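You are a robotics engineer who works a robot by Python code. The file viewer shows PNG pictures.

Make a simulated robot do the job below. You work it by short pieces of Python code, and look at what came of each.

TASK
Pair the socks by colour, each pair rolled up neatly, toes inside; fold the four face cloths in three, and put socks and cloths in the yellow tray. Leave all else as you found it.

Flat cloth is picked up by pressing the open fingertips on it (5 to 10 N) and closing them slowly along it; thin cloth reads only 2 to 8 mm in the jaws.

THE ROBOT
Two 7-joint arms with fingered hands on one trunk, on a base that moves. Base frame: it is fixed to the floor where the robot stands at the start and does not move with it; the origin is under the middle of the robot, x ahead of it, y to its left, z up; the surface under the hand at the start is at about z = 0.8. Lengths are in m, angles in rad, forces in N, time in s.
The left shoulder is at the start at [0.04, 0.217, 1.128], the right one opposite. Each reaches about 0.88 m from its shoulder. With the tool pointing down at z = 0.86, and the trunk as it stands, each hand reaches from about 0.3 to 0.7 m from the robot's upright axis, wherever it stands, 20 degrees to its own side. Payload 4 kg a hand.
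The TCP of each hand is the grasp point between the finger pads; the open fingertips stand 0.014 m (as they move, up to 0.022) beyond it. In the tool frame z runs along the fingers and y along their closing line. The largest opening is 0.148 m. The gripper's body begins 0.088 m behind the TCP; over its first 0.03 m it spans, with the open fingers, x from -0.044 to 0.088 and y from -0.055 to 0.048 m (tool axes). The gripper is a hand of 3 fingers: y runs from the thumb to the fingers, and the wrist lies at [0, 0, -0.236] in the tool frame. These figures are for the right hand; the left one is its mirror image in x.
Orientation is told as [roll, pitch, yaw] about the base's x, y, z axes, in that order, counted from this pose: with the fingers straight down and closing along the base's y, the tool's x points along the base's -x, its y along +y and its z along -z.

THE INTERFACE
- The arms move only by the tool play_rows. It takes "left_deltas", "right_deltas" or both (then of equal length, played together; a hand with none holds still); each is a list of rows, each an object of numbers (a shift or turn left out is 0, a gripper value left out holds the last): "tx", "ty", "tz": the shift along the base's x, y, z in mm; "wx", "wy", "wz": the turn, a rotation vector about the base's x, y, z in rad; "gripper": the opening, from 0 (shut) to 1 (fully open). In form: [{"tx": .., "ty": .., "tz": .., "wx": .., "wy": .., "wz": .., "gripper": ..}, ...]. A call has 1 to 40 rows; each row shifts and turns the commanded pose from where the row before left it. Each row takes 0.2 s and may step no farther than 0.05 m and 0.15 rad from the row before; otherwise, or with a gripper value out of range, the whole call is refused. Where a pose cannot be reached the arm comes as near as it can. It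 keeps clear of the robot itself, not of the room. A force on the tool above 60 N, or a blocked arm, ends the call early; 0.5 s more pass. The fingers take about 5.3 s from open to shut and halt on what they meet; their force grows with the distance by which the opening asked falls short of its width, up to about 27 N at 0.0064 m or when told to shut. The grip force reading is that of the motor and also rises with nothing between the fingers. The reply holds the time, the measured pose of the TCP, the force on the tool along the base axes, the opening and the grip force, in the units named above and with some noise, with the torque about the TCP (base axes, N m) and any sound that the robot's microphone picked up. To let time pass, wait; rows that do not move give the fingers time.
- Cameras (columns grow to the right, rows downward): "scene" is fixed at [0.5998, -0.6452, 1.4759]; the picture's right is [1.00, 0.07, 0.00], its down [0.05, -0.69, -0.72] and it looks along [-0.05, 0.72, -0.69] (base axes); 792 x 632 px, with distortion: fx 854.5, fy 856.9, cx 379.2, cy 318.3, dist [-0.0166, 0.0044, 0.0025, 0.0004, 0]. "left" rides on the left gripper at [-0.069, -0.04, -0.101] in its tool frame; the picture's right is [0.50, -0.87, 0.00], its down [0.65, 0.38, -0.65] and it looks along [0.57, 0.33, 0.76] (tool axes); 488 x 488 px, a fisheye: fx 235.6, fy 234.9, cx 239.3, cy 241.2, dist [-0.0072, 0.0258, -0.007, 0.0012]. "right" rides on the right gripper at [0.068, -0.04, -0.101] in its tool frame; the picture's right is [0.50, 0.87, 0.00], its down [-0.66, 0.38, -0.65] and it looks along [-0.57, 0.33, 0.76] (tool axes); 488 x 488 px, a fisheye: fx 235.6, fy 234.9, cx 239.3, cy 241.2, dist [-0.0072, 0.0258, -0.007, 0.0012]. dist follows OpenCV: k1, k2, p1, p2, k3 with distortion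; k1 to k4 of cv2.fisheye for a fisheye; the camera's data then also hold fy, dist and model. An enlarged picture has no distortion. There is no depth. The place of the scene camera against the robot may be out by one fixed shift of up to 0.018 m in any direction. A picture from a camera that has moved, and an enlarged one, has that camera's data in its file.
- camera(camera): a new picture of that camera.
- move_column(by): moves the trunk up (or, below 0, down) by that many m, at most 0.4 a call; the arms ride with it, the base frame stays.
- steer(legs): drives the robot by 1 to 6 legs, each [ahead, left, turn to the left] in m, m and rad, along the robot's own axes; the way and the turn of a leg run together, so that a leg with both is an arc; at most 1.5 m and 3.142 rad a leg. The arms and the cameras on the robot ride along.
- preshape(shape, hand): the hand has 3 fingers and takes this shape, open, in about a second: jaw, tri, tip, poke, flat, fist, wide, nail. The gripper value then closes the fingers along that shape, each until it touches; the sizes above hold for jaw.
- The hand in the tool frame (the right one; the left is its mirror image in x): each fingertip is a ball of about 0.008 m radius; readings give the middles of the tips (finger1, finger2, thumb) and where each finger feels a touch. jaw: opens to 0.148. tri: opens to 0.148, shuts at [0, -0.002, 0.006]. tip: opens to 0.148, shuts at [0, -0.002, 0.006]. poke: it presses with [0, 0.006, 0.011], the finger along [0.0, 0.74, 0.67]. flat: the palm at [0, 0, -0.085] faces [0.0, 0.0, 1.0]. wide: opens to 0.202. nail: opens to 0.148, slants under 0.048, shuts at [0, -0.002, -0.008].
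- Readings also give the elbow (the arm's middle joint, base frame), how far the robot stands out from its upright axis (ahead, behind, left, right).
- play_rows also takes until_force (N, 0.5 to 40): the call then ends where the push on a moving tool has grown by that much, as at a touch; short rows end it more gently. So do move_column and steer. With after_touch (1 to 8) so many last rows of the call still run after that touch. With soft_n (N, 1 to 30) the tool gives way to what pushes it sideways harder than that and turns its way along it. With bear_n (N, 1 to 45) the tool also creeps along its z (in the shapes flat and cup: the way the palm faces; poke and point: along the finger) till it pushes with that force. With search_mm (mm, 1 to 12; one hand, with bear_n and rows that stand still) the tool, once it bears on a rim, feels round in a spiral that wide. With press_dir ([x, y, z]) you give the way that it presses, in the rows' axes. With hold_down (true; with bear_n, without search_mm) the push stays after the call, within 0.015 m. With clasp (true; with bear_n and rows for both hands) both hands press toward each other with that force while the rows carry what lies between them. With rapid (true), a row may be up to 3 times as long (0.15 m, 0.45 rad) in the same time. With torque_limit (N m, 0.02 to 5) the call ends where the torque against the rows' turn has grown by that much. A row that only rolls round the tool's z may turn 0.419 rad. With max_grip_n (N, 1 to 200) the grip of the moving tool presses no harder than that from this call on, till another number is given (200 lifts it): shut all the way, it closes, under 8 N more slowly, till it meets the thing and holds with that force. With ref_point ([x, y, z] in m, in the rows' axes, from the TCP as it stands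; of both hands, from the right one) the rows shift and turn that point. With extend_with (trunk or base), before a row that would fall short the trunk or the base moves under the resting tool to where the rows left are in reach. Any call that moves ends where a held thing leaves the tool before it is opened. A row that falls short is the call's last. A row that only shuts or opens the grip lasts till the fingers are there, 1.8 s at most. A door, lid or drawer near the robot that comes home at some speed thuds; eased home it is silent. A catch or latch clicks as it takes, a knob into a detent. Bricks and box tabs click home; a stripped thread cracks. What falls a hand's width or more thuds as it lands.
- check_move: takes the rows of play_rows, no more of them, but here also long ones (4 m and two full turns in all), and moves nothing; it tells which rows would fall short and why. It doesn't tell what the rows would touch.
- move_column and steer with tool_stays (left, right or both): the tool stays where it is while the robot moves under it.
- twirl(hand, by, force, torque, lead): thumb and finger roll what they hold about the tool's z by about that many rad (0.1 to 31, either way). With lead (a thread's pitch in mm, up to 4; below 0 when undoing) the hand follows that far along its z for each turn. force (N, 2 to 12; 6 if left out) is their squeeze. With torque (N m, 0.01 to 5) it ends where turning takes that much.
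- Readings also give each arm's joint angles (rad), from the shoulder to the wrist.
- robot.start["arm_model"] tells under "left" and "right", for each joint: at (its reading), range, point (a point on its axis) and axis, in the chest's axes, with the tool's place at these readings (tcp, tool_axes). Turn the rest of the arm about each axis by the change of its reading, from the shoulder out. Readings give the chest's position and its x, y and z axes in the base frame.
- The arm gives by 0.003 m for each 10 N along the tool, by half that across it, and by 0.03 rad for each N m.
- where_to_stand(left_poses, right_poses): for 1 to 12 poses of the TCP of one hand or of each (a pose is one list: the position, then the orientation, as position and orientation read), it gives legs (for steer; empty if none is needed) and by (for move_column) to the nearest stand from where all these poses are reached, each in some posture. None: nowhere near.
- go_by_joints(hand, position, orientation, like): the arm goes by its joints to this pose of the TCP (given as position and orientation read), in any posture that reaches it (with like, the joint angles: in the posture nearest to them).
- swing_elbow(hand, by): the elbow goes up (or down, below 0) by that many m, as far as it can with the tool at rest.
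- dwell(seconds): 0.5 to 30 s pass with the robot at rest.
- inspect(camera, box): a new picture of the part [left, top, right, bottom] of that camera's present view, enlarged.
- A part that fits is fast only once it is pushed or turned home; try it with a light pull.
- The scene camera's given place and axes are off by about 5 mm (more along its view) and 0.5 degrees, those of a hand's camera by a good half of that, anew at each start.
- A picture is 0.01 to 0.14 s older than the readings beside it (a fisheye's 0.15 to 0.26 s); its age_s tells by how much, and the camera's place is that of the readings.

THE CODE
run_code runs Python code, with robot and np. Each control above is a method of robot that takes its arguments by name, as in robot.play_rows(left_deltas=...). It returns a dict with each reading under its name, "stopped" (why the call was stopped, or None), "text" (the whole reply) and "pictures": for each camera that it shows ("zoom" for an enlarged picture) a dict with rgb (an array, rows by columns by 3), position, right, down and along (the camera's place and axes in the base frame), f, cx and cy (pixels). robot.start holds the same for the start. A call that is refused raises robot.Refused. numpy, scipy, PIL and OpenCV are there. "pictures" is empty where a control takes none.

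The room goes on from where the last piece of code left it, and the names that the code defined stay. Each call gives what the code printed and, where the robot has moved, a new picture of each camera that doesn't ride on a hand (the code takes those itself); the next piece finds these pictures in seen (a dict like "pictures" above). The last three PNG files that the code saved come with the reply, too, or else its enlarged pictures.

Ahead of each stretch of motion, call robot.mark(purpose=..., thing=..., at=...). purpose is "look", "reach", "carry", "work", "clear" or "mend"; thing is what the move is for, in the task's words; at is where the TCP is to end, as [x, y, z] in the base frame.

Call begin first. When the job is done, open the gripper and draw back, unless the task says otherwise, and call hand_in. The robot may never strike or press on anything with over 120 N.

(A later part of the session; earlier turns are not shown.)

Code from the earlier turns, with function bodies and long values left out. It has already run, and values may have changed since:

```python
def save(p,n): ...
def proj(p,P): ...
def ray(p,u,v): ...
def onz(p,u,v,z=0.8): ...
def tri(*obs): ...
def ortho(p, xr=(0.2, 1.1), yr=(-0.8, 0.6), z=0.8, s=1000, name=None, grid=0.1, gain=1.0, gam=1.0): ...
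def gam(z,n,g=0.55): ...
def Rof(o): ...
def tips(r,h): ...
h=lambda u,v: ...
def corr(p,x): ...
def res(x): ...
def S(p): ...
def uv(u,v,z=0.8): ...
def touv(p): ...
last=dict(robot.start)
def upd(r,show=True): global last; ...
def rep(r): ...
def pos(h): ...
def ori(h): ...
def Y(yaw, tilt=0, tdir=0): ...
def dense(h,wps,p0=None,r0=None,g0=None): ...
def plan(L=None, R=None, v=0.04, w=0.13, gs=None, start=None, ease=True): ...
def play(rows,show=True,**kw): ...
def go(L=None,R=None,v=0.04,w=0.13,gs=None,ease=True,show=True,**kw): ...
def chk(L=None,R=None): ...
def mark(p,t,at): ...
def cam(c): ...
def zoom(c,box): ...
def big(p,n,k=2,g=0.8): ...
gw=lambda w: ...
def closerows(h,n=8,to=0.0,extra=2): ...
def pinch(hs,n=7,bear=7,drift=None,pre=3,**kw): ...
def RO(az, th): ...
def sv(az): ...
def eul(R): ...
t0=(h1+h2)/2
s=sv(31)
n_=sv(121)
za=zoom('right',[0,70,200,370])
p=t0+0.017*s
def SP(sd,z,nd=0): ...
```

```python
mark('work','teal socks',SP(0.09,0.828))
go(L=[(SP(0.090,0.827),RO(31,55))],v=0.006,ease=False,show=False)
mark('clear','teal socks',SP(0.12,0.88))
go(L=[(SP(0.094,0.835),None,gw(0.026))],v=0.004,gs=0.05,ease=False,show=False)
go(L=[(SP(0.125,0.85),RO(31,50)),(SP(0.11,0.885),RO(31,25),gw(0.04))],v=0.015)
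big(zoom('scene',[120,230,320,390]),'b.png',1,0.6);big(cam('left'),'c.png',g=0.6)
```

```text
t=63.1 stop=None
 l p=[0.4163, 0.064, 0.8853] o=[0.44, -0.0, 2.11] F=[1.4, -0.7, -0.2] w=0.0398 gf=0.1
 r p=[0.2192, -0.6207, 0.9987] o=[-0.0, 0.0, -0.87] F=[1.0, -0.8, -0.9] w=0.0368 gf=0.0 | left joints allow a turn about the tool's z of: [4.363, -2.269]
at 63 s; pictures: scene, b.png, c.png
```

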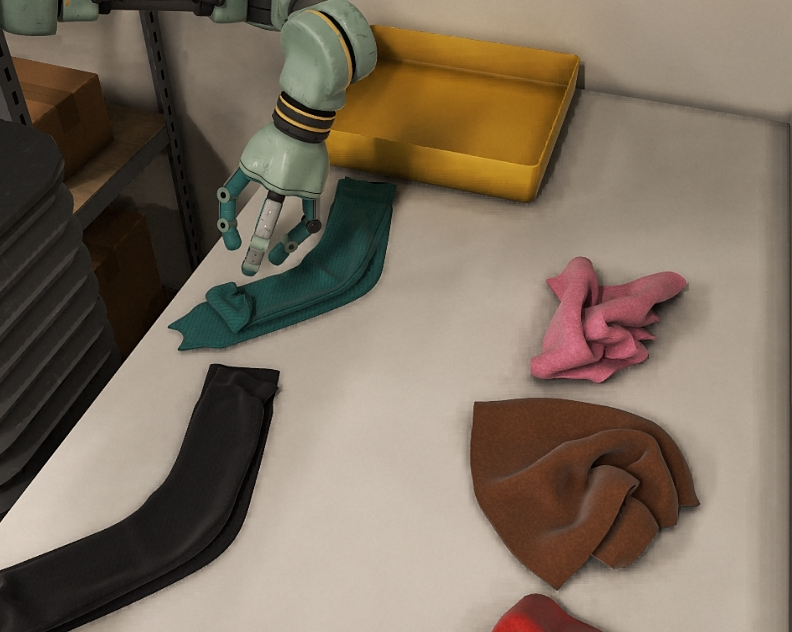

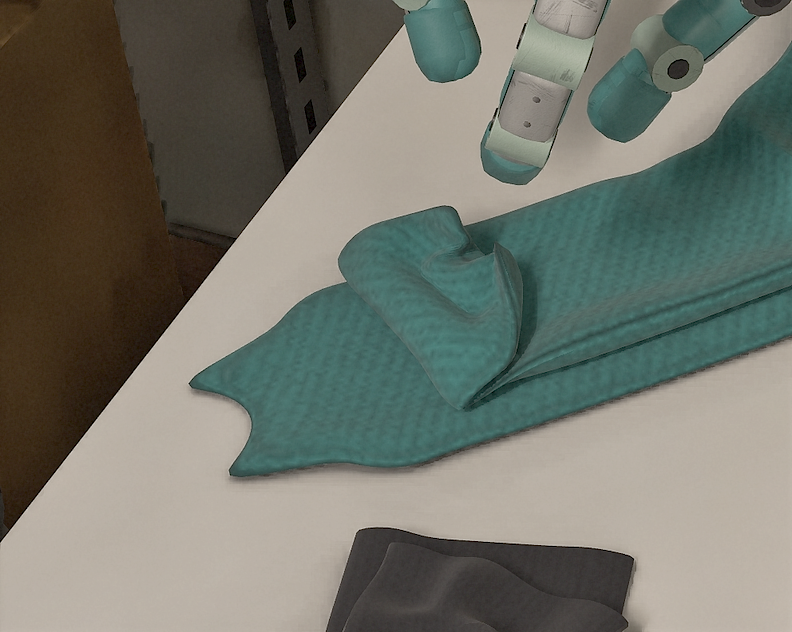

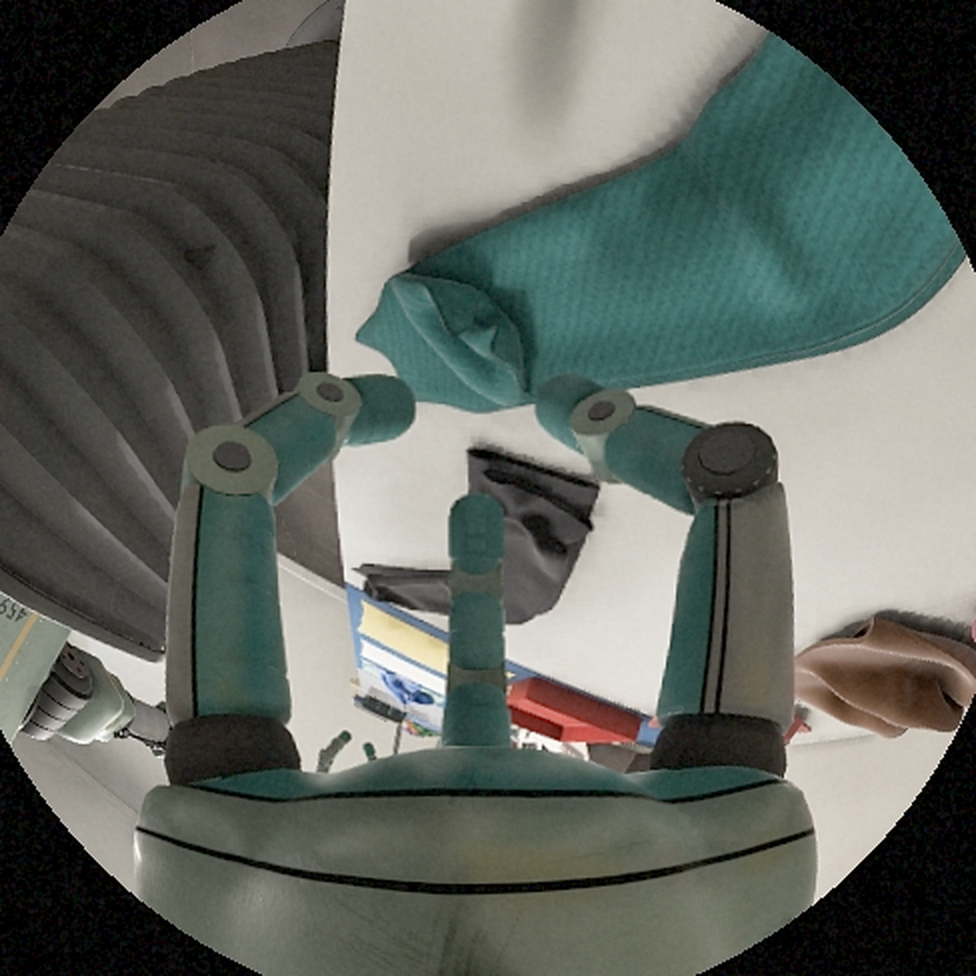

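```python
mark('reach','teal socks',SP(0.017,0.816))
go(L=[(SP(0.04,0.875),RO(31,5)),(SP(0.016,0.845),RO(31,0),gw(0.034)),(SP(0.016,0.823),)],v=[0.025,0.02,0.012],show=False)
play({'left_deltas':[dict(tz=-3)]*5},until_force=4,show=False)
pinch(['left'],drift={'left':(0.004*s[0],0.004*s[1])})
big(zoom('scene',[120,230,320,390]),'a.png',1,0.6)
mark('work','teal socks',SP(0.10,0.84))
go(L=[(SP(0.035,0.845),RO(31,12)),(SP(0.07,0.858),RO(31,38)),(SP(0.10,0.842),RO(31,55))],v=0.013,w=0.11)
big(zoom('scene',[120,230,320,390]),'b.png',1,0.6);big(cam('left'),'c.png',g=0.6)
```

```text
t=70.3 stop=None
 l p=[0.3382, 0.0179, 0.8114] o=[0.0, -0.0, 2.1] F=[-0.4, 1.2, 7.9] w=0.0155 gf=27.5
 r p=[0.2189, -0.6206, 0.9989] o=[-0.0, 0.0, -0.87] F=[0.1, -0.6, -0.2] w=0.0368 gf=0.0 | left joints allow a turn about the tool's z of: [5.585, -1.396]
t=71.4 stop=stopped in row 3 (left hand): the held thing left the tool; the commanded pose is now the measured one
 l p=[0.3482, 0.0227, 0.8357] o=[0.14, -0.0, 2.11] F=[0.0, -0.7, 0.8] w=0.0034 gf=0.0
 r p=[0.2193, -0.6209, 0.9987] o=[-0.0, 0.0, -0.87] F=[0.3, -0.7, -1.1] w=0.0368 gf=0.0 | left joints allow a turn about the tool's z of: [5.236, -1.745] ; stopped in row 3 (left hand): the held thing left the tool; the commanded pose is now the measured one
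at 71 s; pictures: scene, a.png, b.png, c.png
```

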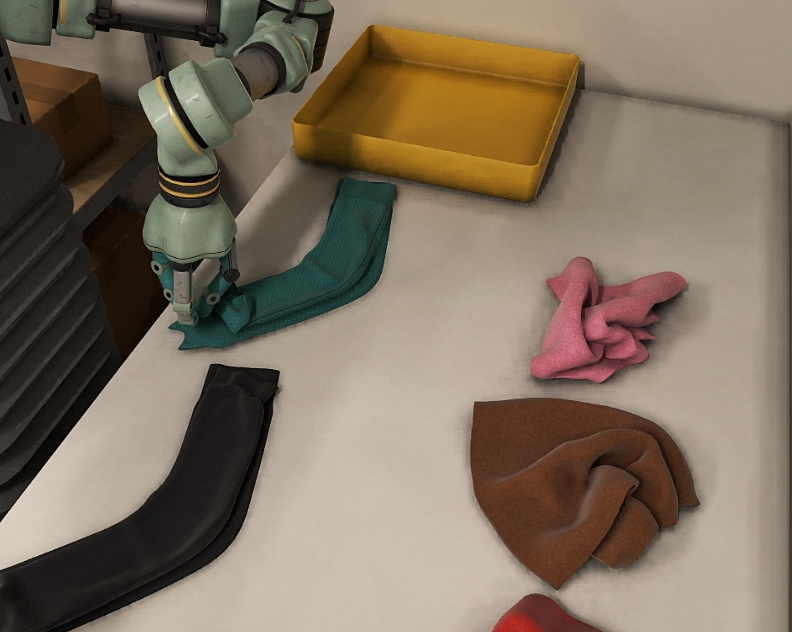

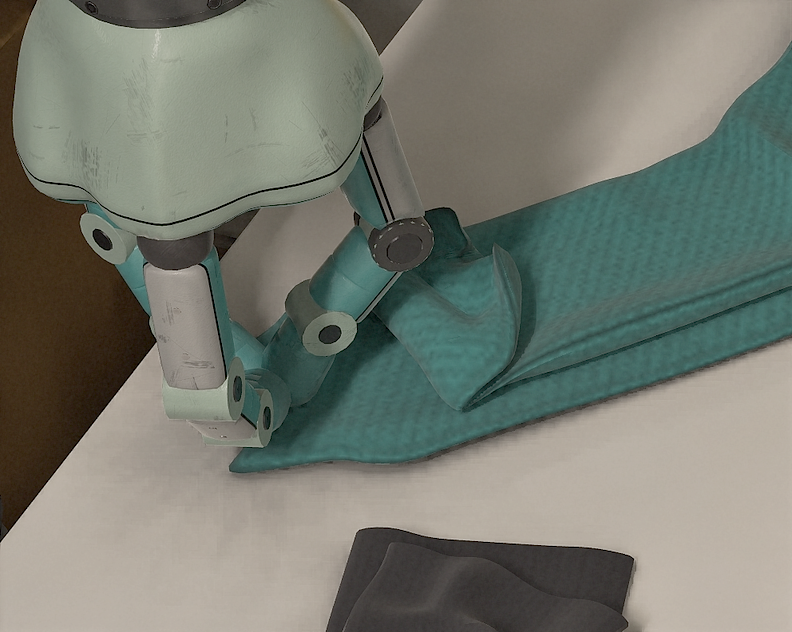

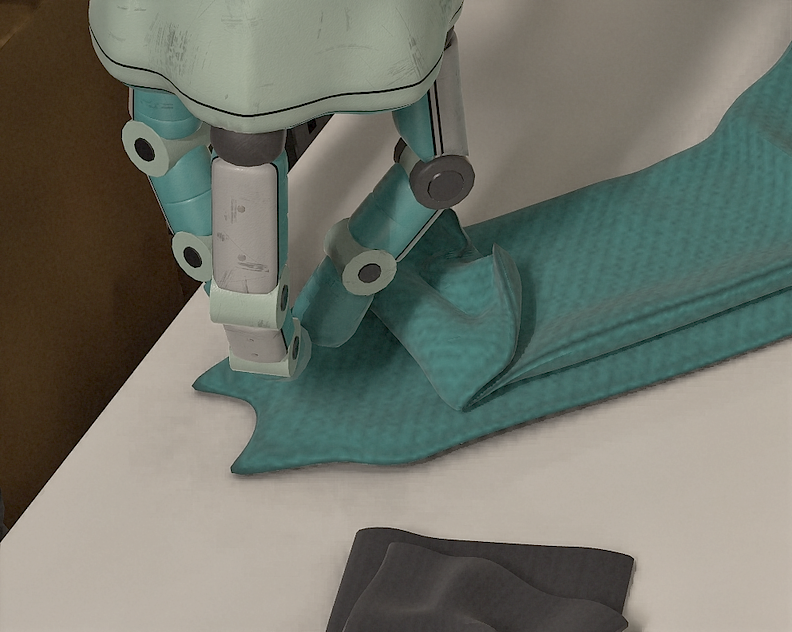

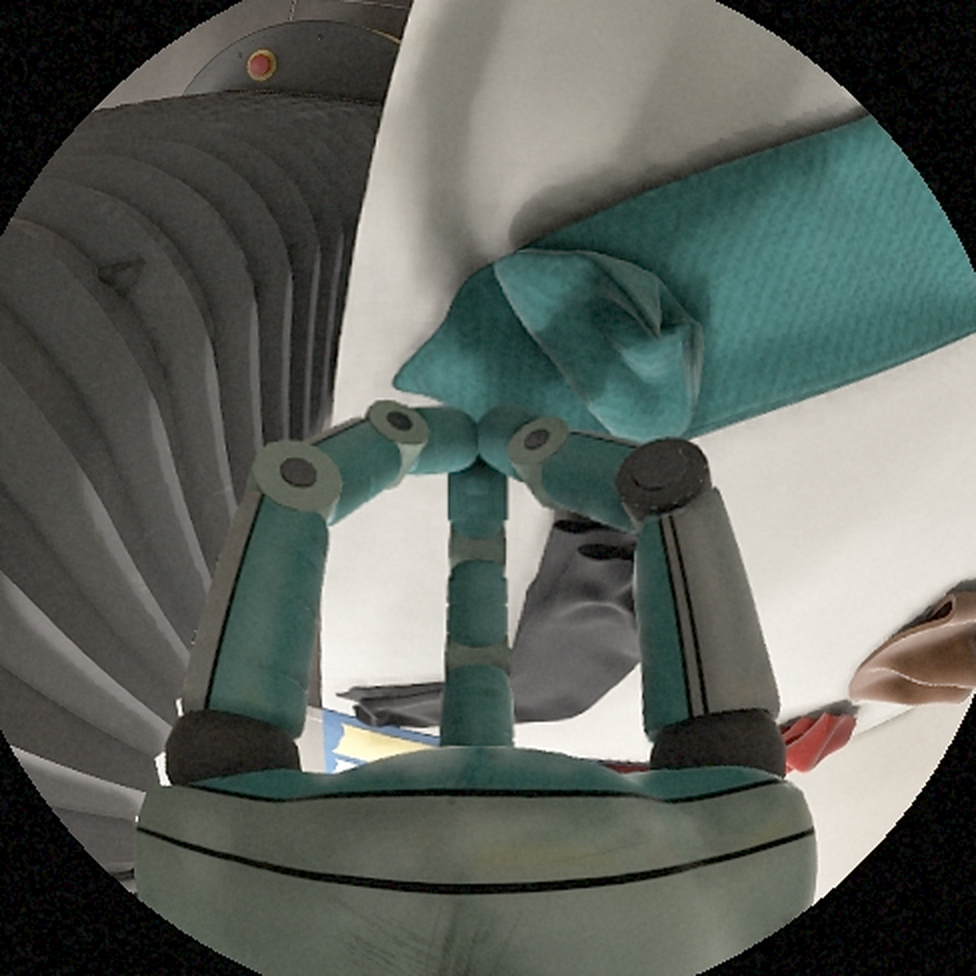

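```python
mark('mend','teal socks',SP(0.029,0.816))
go(L=[(SP(0.029,0.834),RO(31,0),gw(0.030))],v=0.01,gs=0.05,show=False)
go(L=[(SP(0.029,0.822),)],v=0.012,ease=False,show=False)
play({'left_deltas':[dict(tz=-3)]*5},until_force=4,show=False)
print([ (np.round((t-t0)@s,4),np.round((t-t0)@n_,4),np.round(t[2],4)) for t in tips(last,'left')])
big(zoom('left',[170,130,340,300]),'a.png',g=0.6)
pinch(['left'],drift={'left':(0.003*s[0],0.003*s[1])})
big(zoom('scene',[120,230,320,390]),'b.png',1,0.6);big(zoom('left',[170,130,340,300]),'c.png',g=0.6)
```

```text
[(np.float64(0.0169), np.float64(0.02), np.float64(0.8102)), (np.float64(0.0183), np.float64(-0.0203), np.float64(0.8096)), (np.float64(0.052), np.float64(0.0006), np.float64(0.8101))]
t=78.8 stop=None
 l p=[0.3495, 0.0228, 0.8127] o=[-0.0, 0.0, 2.11] F=[-2.1, -0.8, 8.2] w=0.0147 gf=27.3
 r p=[0.219, -0.6209, 0.9987] o=[-0.0, 0.0, -0.87] F=[-0.2, -0.1, -0.3] w=0.0368 gf=0.1 | left joints allow a turn about the tool's z of: [5.585, -1.396]
at 79 s; pictures: scene, a.png, b.png, c.png
```

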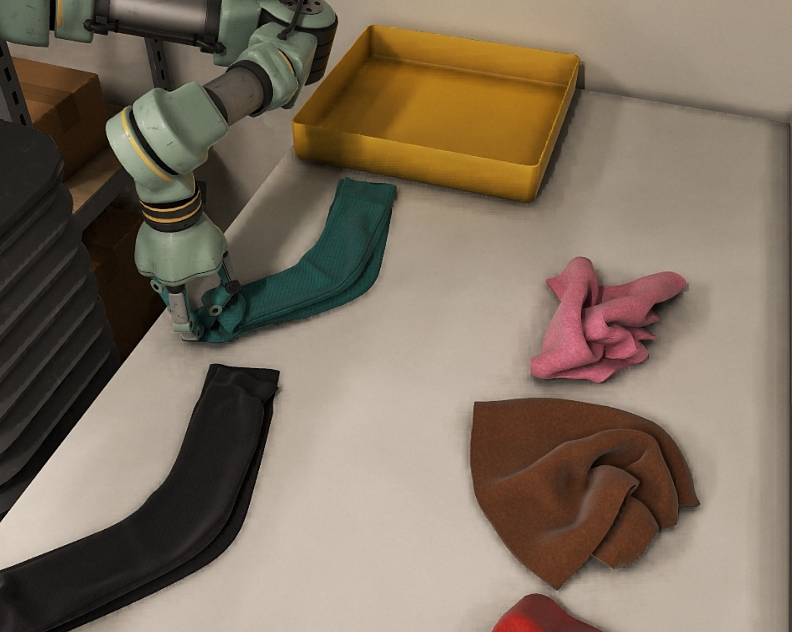

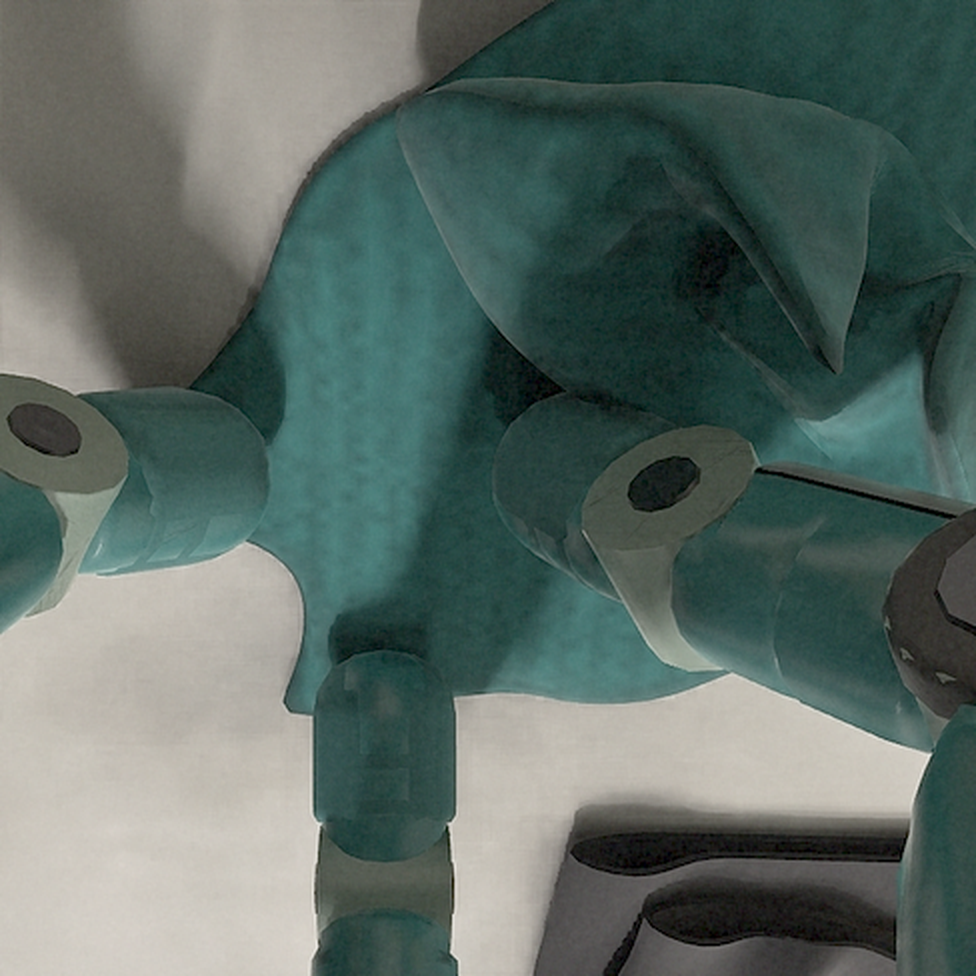

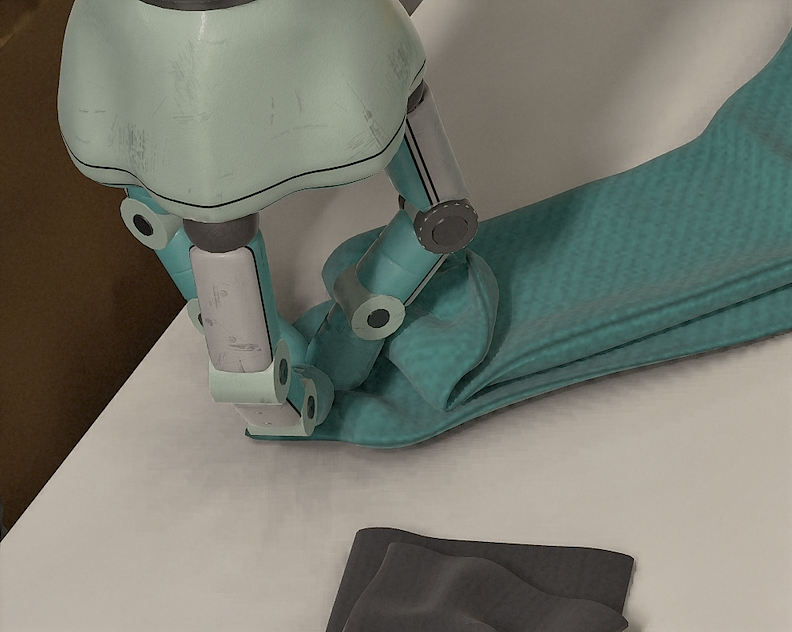

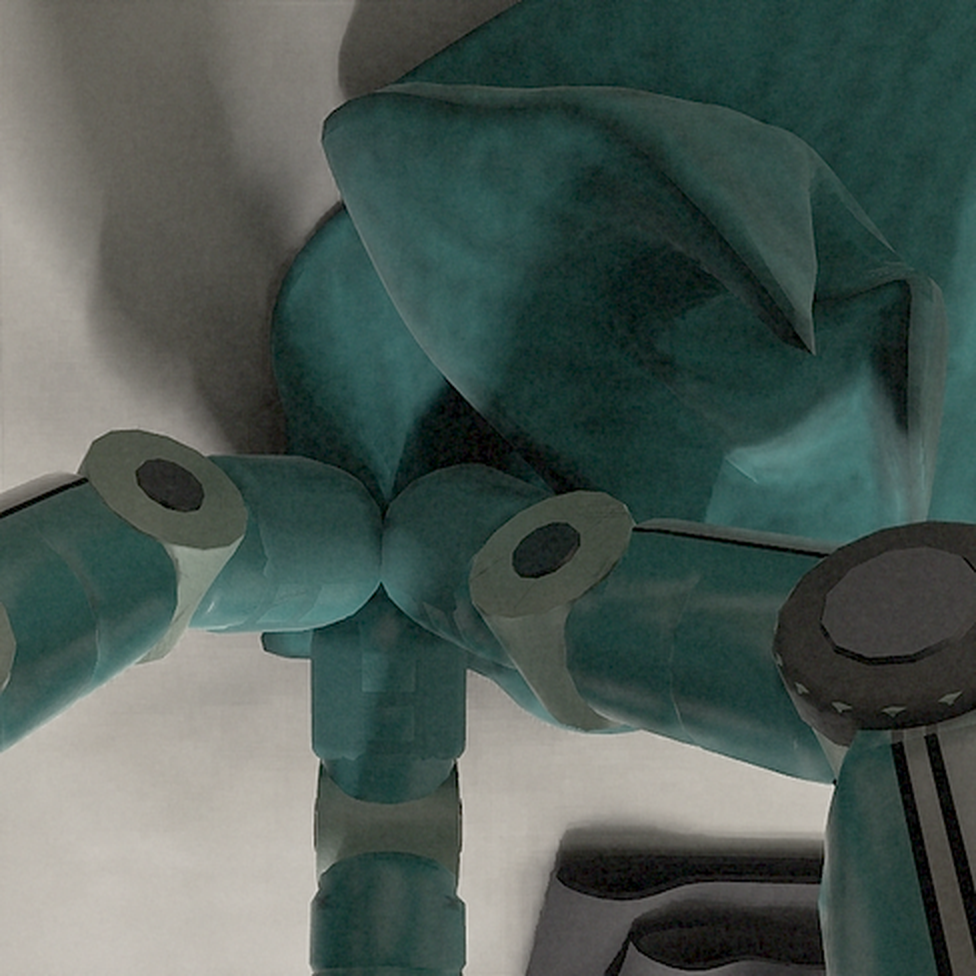

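```python
mark('work','teal socks',SP(0.10,0.84))
go(L=[(SP(0.04,0.845),RO(31,12)),(SP(0.07,0.858),RO(31,38)),(SP(0.102,0.846),RO(31,56))],v=0.013,w=0.11)
big(zoom('scene',[120,230,320,390]),'b.png',1,0.6);big(cam('left'),'c.png',g=0.6)
```

```text
t=81.7 stop=None
 l p=[0.4095, 0.0608, 0.8435] o=[0.98, 0.0, 2.11] F=[1.4, -1.4, -0.9] w=0.0144 gf=27.0
 r p=[0.2192, -0.6207, 0.9987] o=[-0.0, 0.0, -0.87] F=[-0.3, -0.9, 0.2] w=0.0368 gf=0.1 | left joints allow a turn about the tool's z of: [3.84, -2.094]
at 82 s; pictures: scene, b.png, c.png
```

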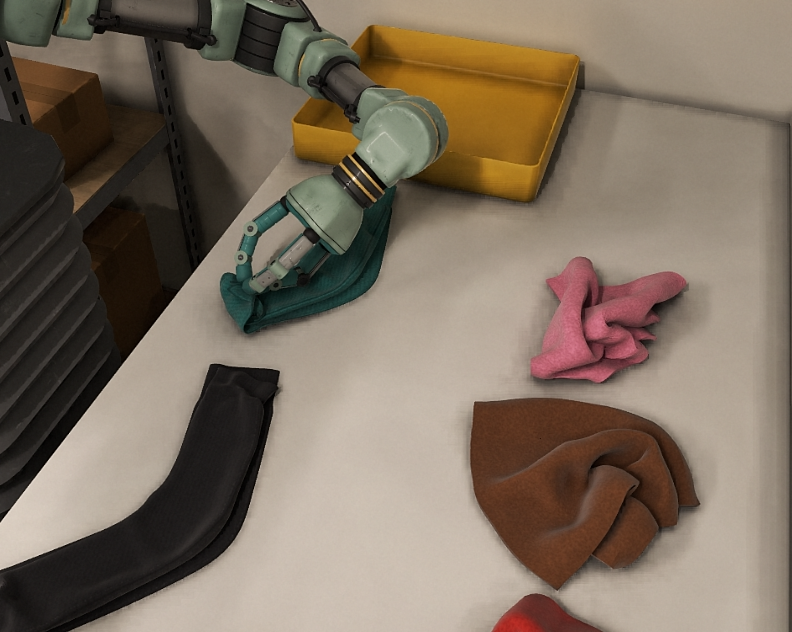

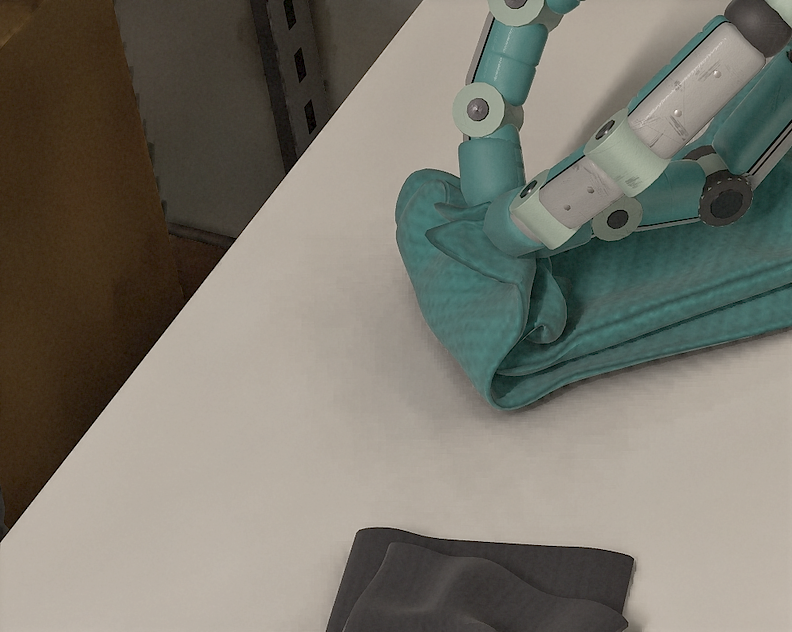

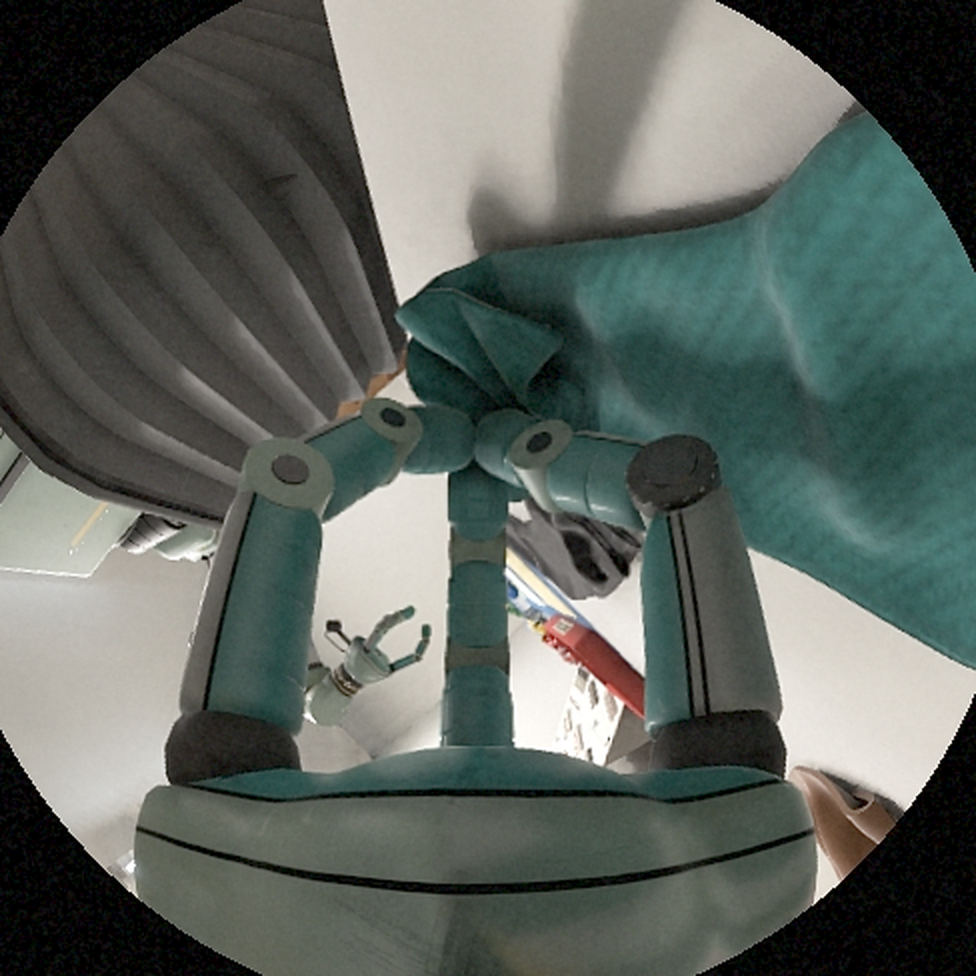

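```python
mark('work','teal socks',SP(0.12,0.83))
go(L=[(SP(0.120,0.830),RO(31,57))],v=0.007,ease=False,show=False)
mark('clear','teal socks',SP(0.13,0.89))
go(L=[(SP(0.124,0.836),None,gw(0.022))],v=0.004,gs=0.05,ease=False,show=False)
go(L=[(SP(0.155,0.848),RO(31,52)),(SP(0.13,0.89),RO(31,20),gw(0.045))],v=0.015)
zs=zoom('scene',[160,220,360,380]);big(zs,'a.png',1,0.6);pl=cam('left');big(pl,'c.png',g=0.6)
ortho(zoom('left',[150,70,390,260]),xr=(0.3,0.55),yr=(-0.03,0.2),z=0.815,s=3500,name='b.png',grid=0.02,gam=0.6)
```

```text
t=86.6 stop=None
 l p=[0.4339, 0.0738, 0.8898] o=[0.35, -0.0, 2.11] F=[1.2, -0.1, -0.6] w=0.0465 gf=0.0
 r p=[0.2194, -0.6207, 0.9986] o=[-0.0, 0.0, -0.87] F=[0.2, -1.2, 0.3] w=0.0368 gf=0.0 | left joints allow a turn about the tool's z of: [4.363, -2.269]
at 87 s; pictures: scene, a.png, c.png, b.png
```

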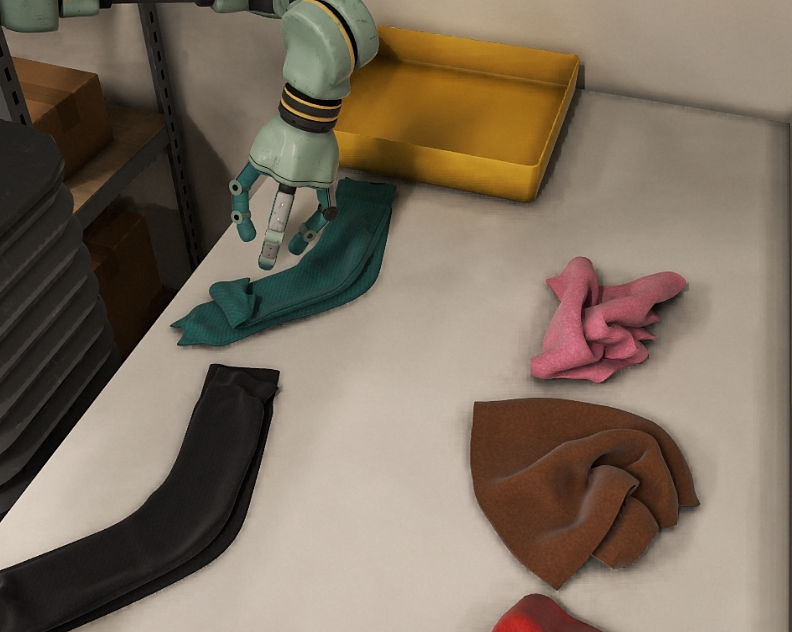

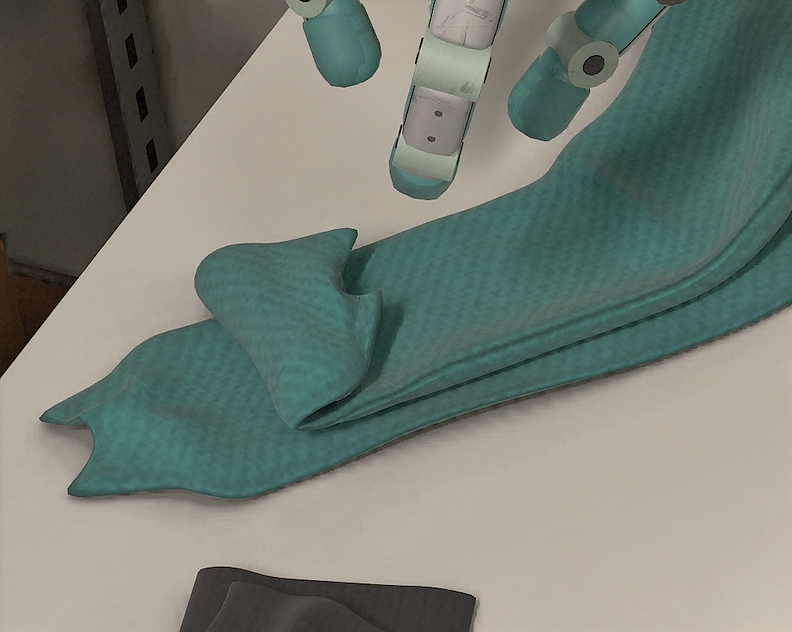

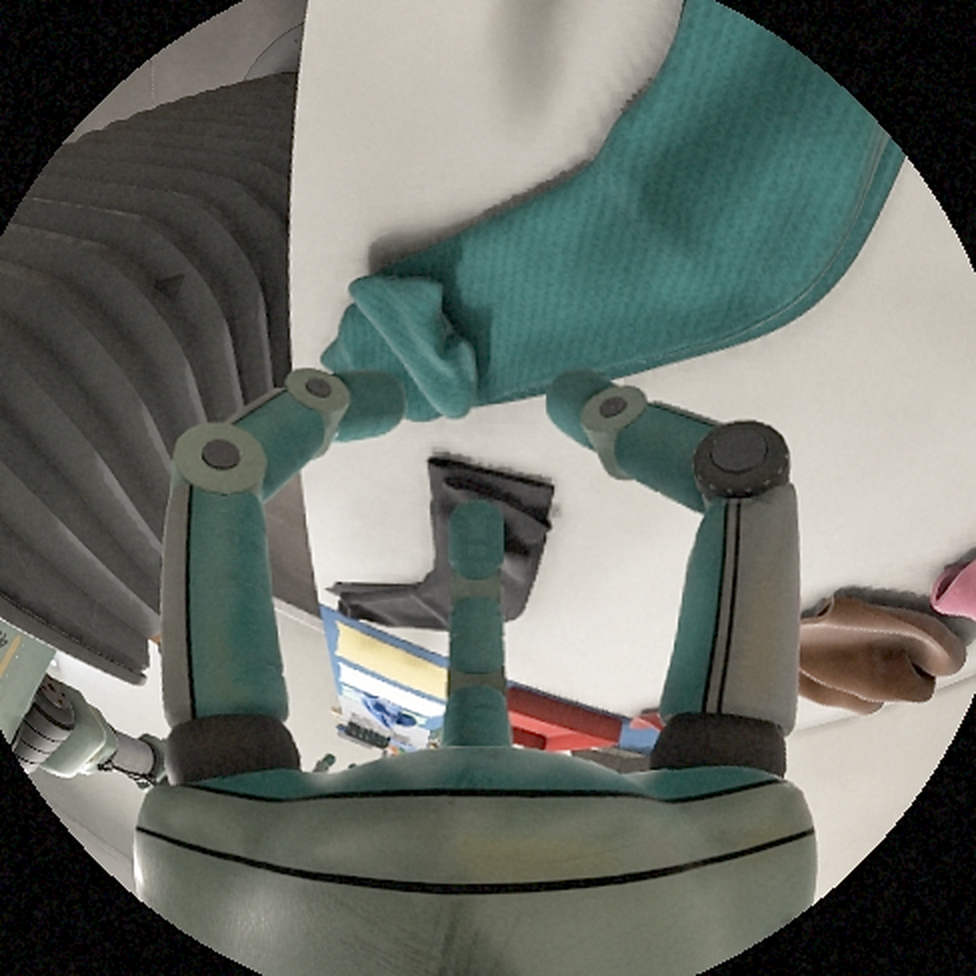

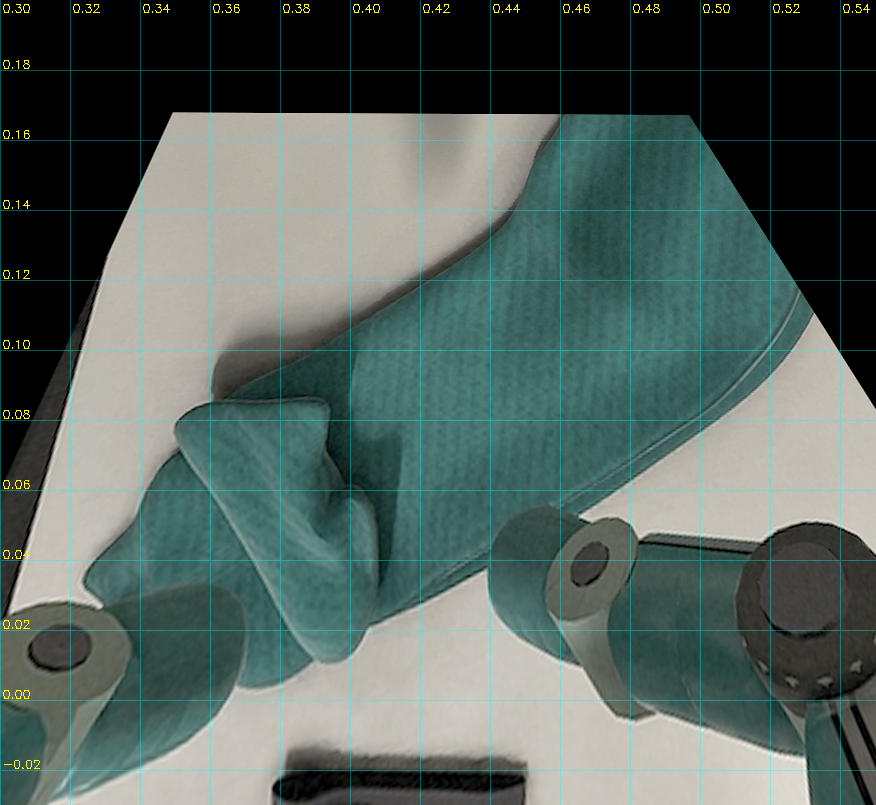

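```python
chk(R=[([0.30,-0.35,0.98],Y(10)),([0.33,-0.15,0.95],Y(70)),(SP(0.02,0.90),RO(31,-25)),(SP(0.05,0.835),RO(31,-45)),(SP(0.085,0.822),RO(31,-55)),(SP(0.11,0.86),RO(31,0)),(SP(0.15,0.84),RO(31,55))])
ortho(zs,xr=(0.28,0.48),yr=(-0.04,0.14),z=0.803,s=4500,name='b.png',grid=0.02,gam=0.6)
for uvp in [(40,420),(68,493),(93,440)]:
    q=onz(zs,*uvp,0.804);print((q-t0)@s,(q-t0)@n_)
```

```text
right hand would fall short: row 4, 5, 6, 7 (row 4: joint 5 at its end (1 is at the shoulder); short by 0.031 m and 0.157 rad; no clear posture reaches the last pose from here; it does with the base 0.212 m ahead and 0.212 to the left; with extend_with the robot looks for a place from which the rows are in reach)
right fingertips at the last pose, as now bent (base frame): [[0.452, 0.06, 0.848], [0.428, 0.099, 0.848], [0.459, 0.091, 0.816]]
0.0012374010932492186 0.01628886709228624
-0.0006314983403131524 -0.016120095982006696
0.012241668036012931 0.0011724497326700083
at 87 s; pictures: scene, b.png
```

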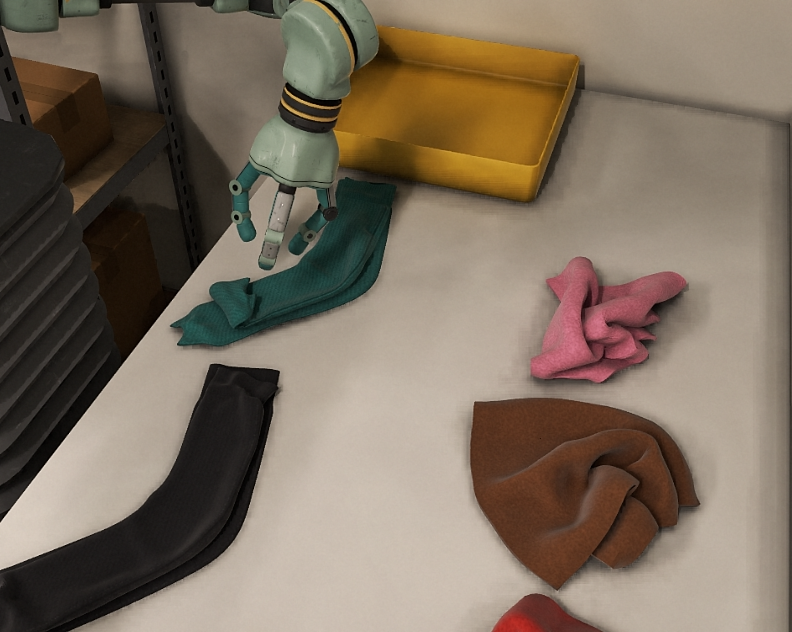

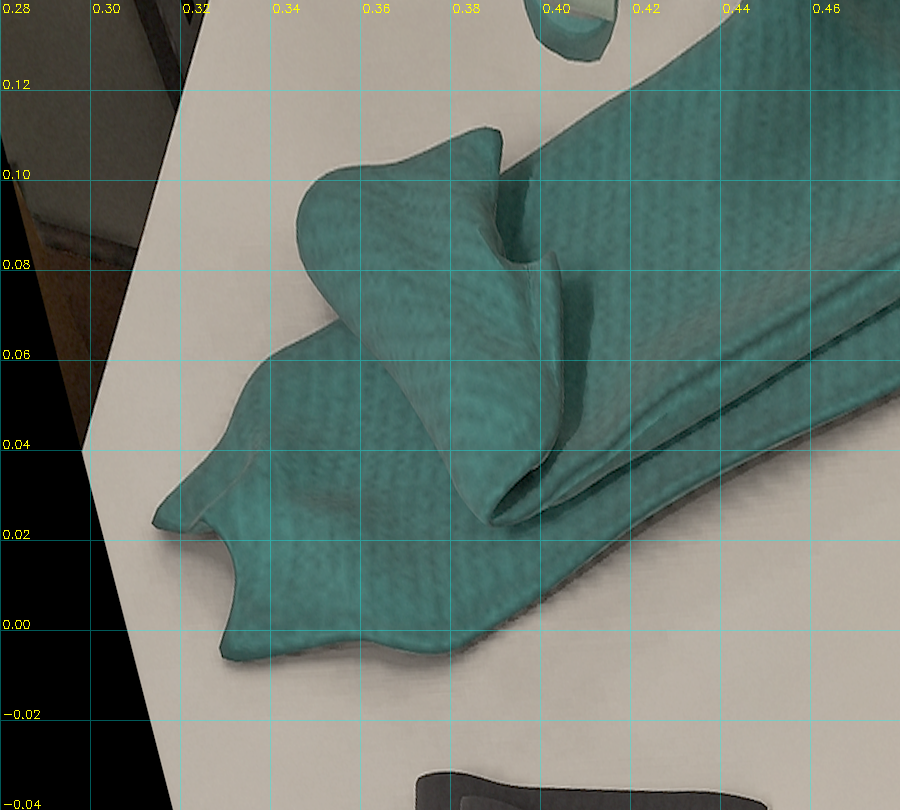

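```python
for yaw in (1,121):
  for th,td in ((40,31),(45,5),(50,10)):
    print(yaw,th,td)
    chk(R=[([0.30,-0.35,0.98],Y(-25+(yaw+25)*0.3)),([0.33,-0.15,0.95],Y(yaw*0.7)),(SP(0.029,0.86),Y(yaw)),(SP(0.029,0.815),),(SP(0.07,0.858),Y(yaw,th*0.6,td)),(SP(0.115,0.835),Y(yaw,th,td))],
        L=[(SP(0.10,0.93,0.08),RO(31,0)),(SP(0.05,0.93,0.12),RO(31,-10)),(SP(0.0,0.92,0.14),RO(31,-20)),(None,),(None,),(None,)])
```

```text
1 40 31
left hand would fall short: row 2, 3, 4, 5, 6 (row 2: joint 4 at its end (1 is at the shoulder); short by 0.055 m and 0.14 rad; the last pose is in reach with the trunk moved by -0.25 m; with extend_with the robot looks for a place from which the rows are in reach)
right hand would fall short: row 5, 6 (row 5: the arm would meet the other arm; short by 0.06 m and 0.419 rad; no clear posture reaches the last pose from here; it does with the base 0.141 m ahead and 0.141 to the left; with extend_with the robot looks for a place from which the rows are in reach)
left fingertips at the last pose, as now bent (base frame): [[0.225, 0.145, 0.909], [0.253, 0.098, 0.909], [0.276, 0.144, 0.925]]
right fingertips at the last pose, as now bent (base frame): [[0.397, 0.08, 0.84], [0.435, 0.076, 0.814], [0.42, 0.041, 0.84]]
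1 45 5
left hand would fall short: row 2, 3, 4, 5, 6 (row 2: joint 4 at its end (1 is at the shoulder); short by 0.055 m and 0.14 rad; the last pose is in reach with the trunk moved by -0.25 m; with extend_with the robot looks for a place from which the rows are in reach)
right hand would fall short: row 6 (row 6: joint 2 at its end (1 is at the shoulder); short by 0.03 m and 0.192 rad; no clear posture reaches the last pose from here; it does with the base 0.071 m ahead and 0.071 to the left and the trunk moved by -0.15; it does with the tool turned by [0.279, -0.367, -0.244] rad about the base axes; with extend_with the robot looks for a place from which the rows are in reach)
left fingertips at the last pose, as now bent (base frame): [[0.225, 0.145, 0.909], [0.253, 0.098, 0.909], [0.276, 0.144, 0.925]]
right fingertips at the last pose, as now bent (base frame): [[0.4, 0.081, 0.847], [0.432, 0.08, 0.815], [0.417, 0.042, 0.833]]
1 50 10
left hand would fall short: row 2, 3, 4, 5, 6 (row 2: joint 4 at its end (1 is at the shoulder); short by 0.055 m and 0.14 rad; the last pose is in reach with the trunk moved by -0.25 m; with extend_with the robot looks for a place from which the rows are in reach)
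right hand would fall short: row 6 (row 6: joint 2 at its end (1 is at the shoulder); short by 0.039 m and 0.262 rad; no clear posture reaches the last pose from here; it does with the base 0.141 m ahead and 0.141 to the left; it does with the tool turned by [0.262, -0.384, -0.227] rad about the base axes; with extend_with the robot looks for a place from which the rows are in reach)
left fingertips at the last pose, as now bent (base frame): [[0.225, 0.145, 0.909], [0.253, 0.098, 0.909], [0.276, 0.144, 0.925]]
right fingertips at the last pose, as now bent (base frame): [[0.4, 0.081, 0.848], [0.43, 0.079, 0.813], [0.418, 0.041, 0.835]]
121 40 31
left hand would fall short: row 2, 3, 4, 5, 6 (row 2: joint 4 at its end (1 is at the shoulder); short by 0.055 m and 0.14 rad; the last pose is in reach with the trunk moved by -0.25 m; with extend_with the robot looks for a place from which the rows are in reach)
right hand would fall short: row 5, 6 (row 5: the arm would meet the other arm; short by 0.058 m and 0.419 rad; no clear posture reaches the last pose from here; it does with the base 0.141 m ahead and 0.141 to the left; it does with the tool turned by [0.436, -0.175, -0.244] rad about the base axes; with extend_with the robot looks for a place from which the rows are in reach)
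left fingertips at the last pose, as now bent (base frame): [[0.225, 0.145, 0.909], [0.253, 0.098, 0.909], [0.276, 0.144, 0.925]]
right fingertips at the last pose, as now bent (base frame): [[0.421, 0.041, 0.84], [0.397, 0.081, 0.84], [0.434, 0.076, 0.815]]
121 45 5
left hand would fall short: row 2, 3, 4, 5, 6 (row 2: joint 4 at its end (1 is at the shoulder); short by 0.055 m and 0.14 rad; the last pose is in reach with the trunk moved by -0.25 m; with extend_with the robot looks for a place from which the rows are in reach)
right hand would fall short: row 6 (row 6: joint 2 at its end (1 is at the shoulder); short by 0.027 m and 0.175 rad; no clear posture reaches the last pose from here; it does with the base 0.071 m ahead and 0.071 to the left and the trunk moved by -0.15; with extend_with the robot looks for a place from which the rows are in reach)
left fingertips at the last pose, as now bent (base frame): [[0.225, 0.145, 0.909], [0.253, 0.098, 0.909], [0.276, 0.144, 0.925]]
right fingertips at the last pose, as now bent (base frame): [[0.418, 0.041, 0.833], [0.4, 0.081, 0.847], [0.432, 0.08, 0.815]]
121 50 10
left hand would fall short: row 2, 3, 4, 5, 6 (row 2: joint 4 at its end (1 is at the shoulder); short by 0.055 m and 0.14 rad; the last pose is in reach with the trunk moved by -0.25 m; with extend_with the robot looks for a place from which the rows are in reach)
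right hand would fall short: row 6 (row 6: joint 2 at its end (1 is at the shoulder); short by 0.039 m and 0.262 rad; no clear posture reaches the last pose from here; it does with the base 0.141 m ahead and 0.141 to the left; with extend_with the robot looks for a place from which the rows are in reach)
left fingertips at the last pose, as now bent (base frame): [[0.225, 0.145, 0.909], [0.253, 0.098, 0.909], [0.276, 0.144, 0.925]]
right fingertips at the last pose, as now bent (base frame): [[0.418, 0.041, 0.835], [0.4, 0.081, 0.848], [0.43, 0.079, 0.813]]
at 87 s; pictures: scene
```

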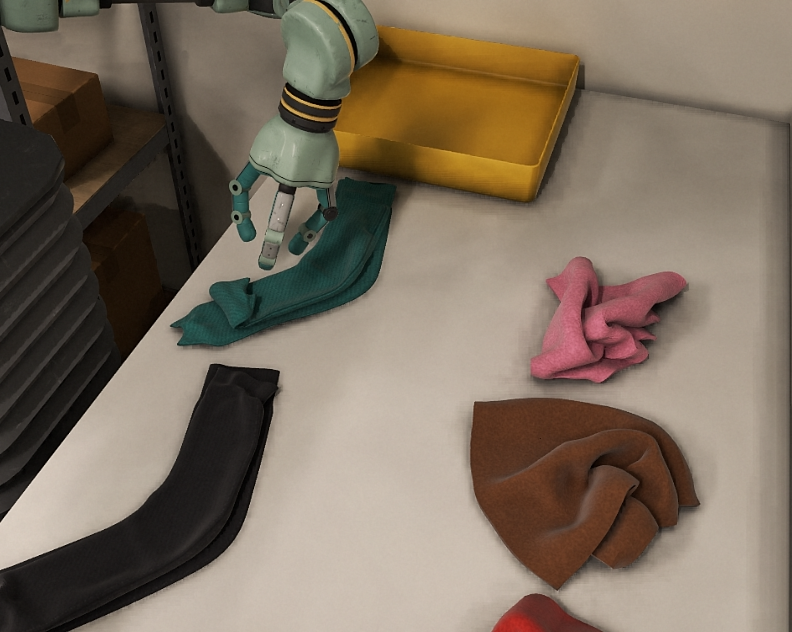

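```python
def sn(q): q=np.asarray(q)-t0; return np.round([q@s,q@n_,q[2]+0.8],4)
zl=zoom('left',[150,110,280,240]);big(zl,'a.png',g=0.6)
for a,b in [((298,428),(458,416)),((197,277),(352,288)),((356,230),(440,282)),((381,291),(470,340))]:
    X,e=tri((zs,*a),(pl,*h(*b)));print(sn(X),np.round(e,4))
```

```text
[ 0.065  -0.0336  0.8139] [0.002 0.002]
[0.0598 0.0453 0.8121] [0.0002 0.0002]
[0.106  0.0318 0.8222] [0.0005 0.0005]
[0.1027 0.0042 0.8212] [0.0009 0.0009]
at 87 s; pictures: a.png
```

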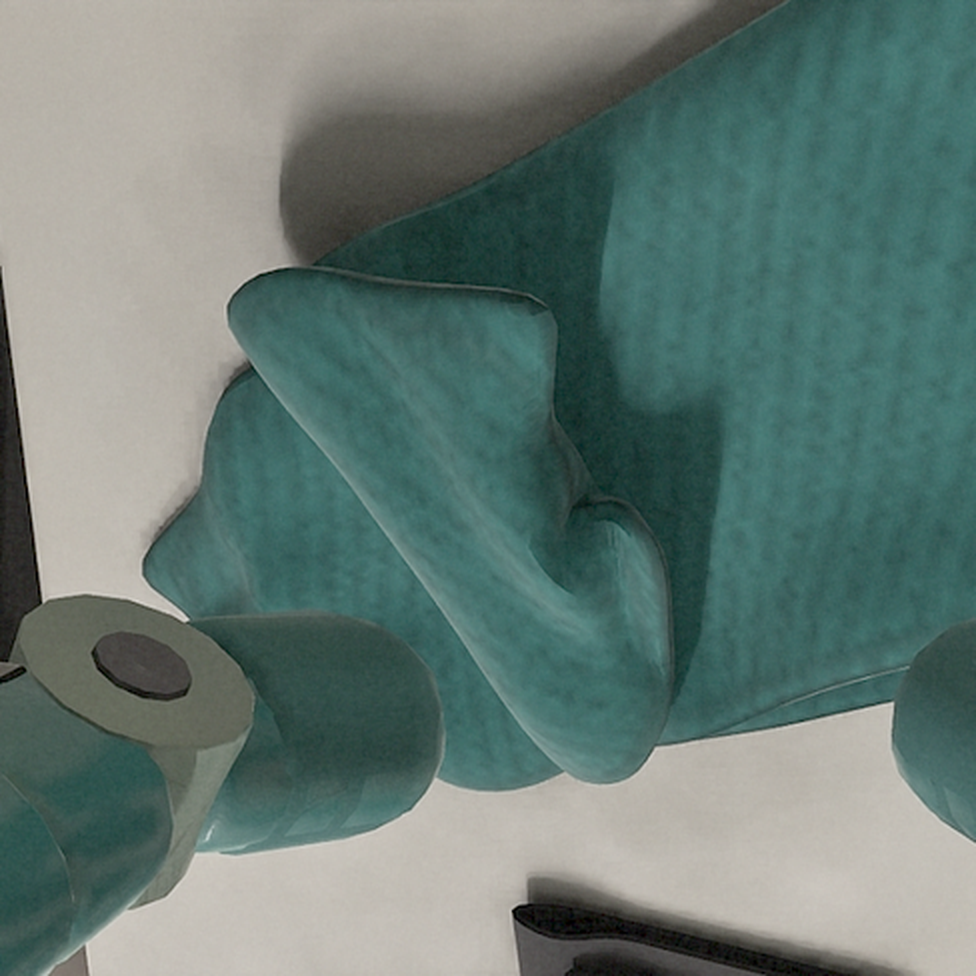

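```python
for yaw in (-29,211):
    print(yaw)
    HR=Y(yaw,58,-59)
    chk(R=[([0.36,-0.35,0.95],Y(-40 if yaw<0 else 80,30,-59)),(SP(0.095,0.875,-0.09),HR),(SP(0.095,0.83,-0.03),HR),(None,),(None,),(None,),(None,)],
        L=[(SP(0.029,0.815),RO(31,0)),(SP(0.12,0.83),RO(31,57)),(None,),(SP(0.15,0.86,0.005),RO(31,45)),(SP(0.10,0.89,0.01),RO(31,0)),(SP(0.07,0.85,0.005),RO(31,-35)),(SP(0.09,0.825,0.005),RO(31,-40))])
```

```text
-29
every row is in reach
left fingertips at the last pose, as now bent (base frame): [[0.376, 0.078, 0.811], [0.403, 0.031, 0.81], [0.42, 0.073, 0.84]]
right fingertips at the last pose, as now bent (base frame): [[0.409, 0.048, 0.85], [0.44, 0.042, 0.816], [0.401, 0.019, 0.817]]
211
every row is in reach
left fingertips at the last pose, as now bent (base frame): [[0.376, 0.078, 0.811], [0.403, 0.031, 0.81], [0.42, 0.073, 0.84]]
right fingertips at the last pose, as now bent (base frame): [[0.44, 0.042, 0.817], [0.4, 0.018, 0.817], [0.409, 0.048, 0.85]]
at 87 s; pictures: scene
```

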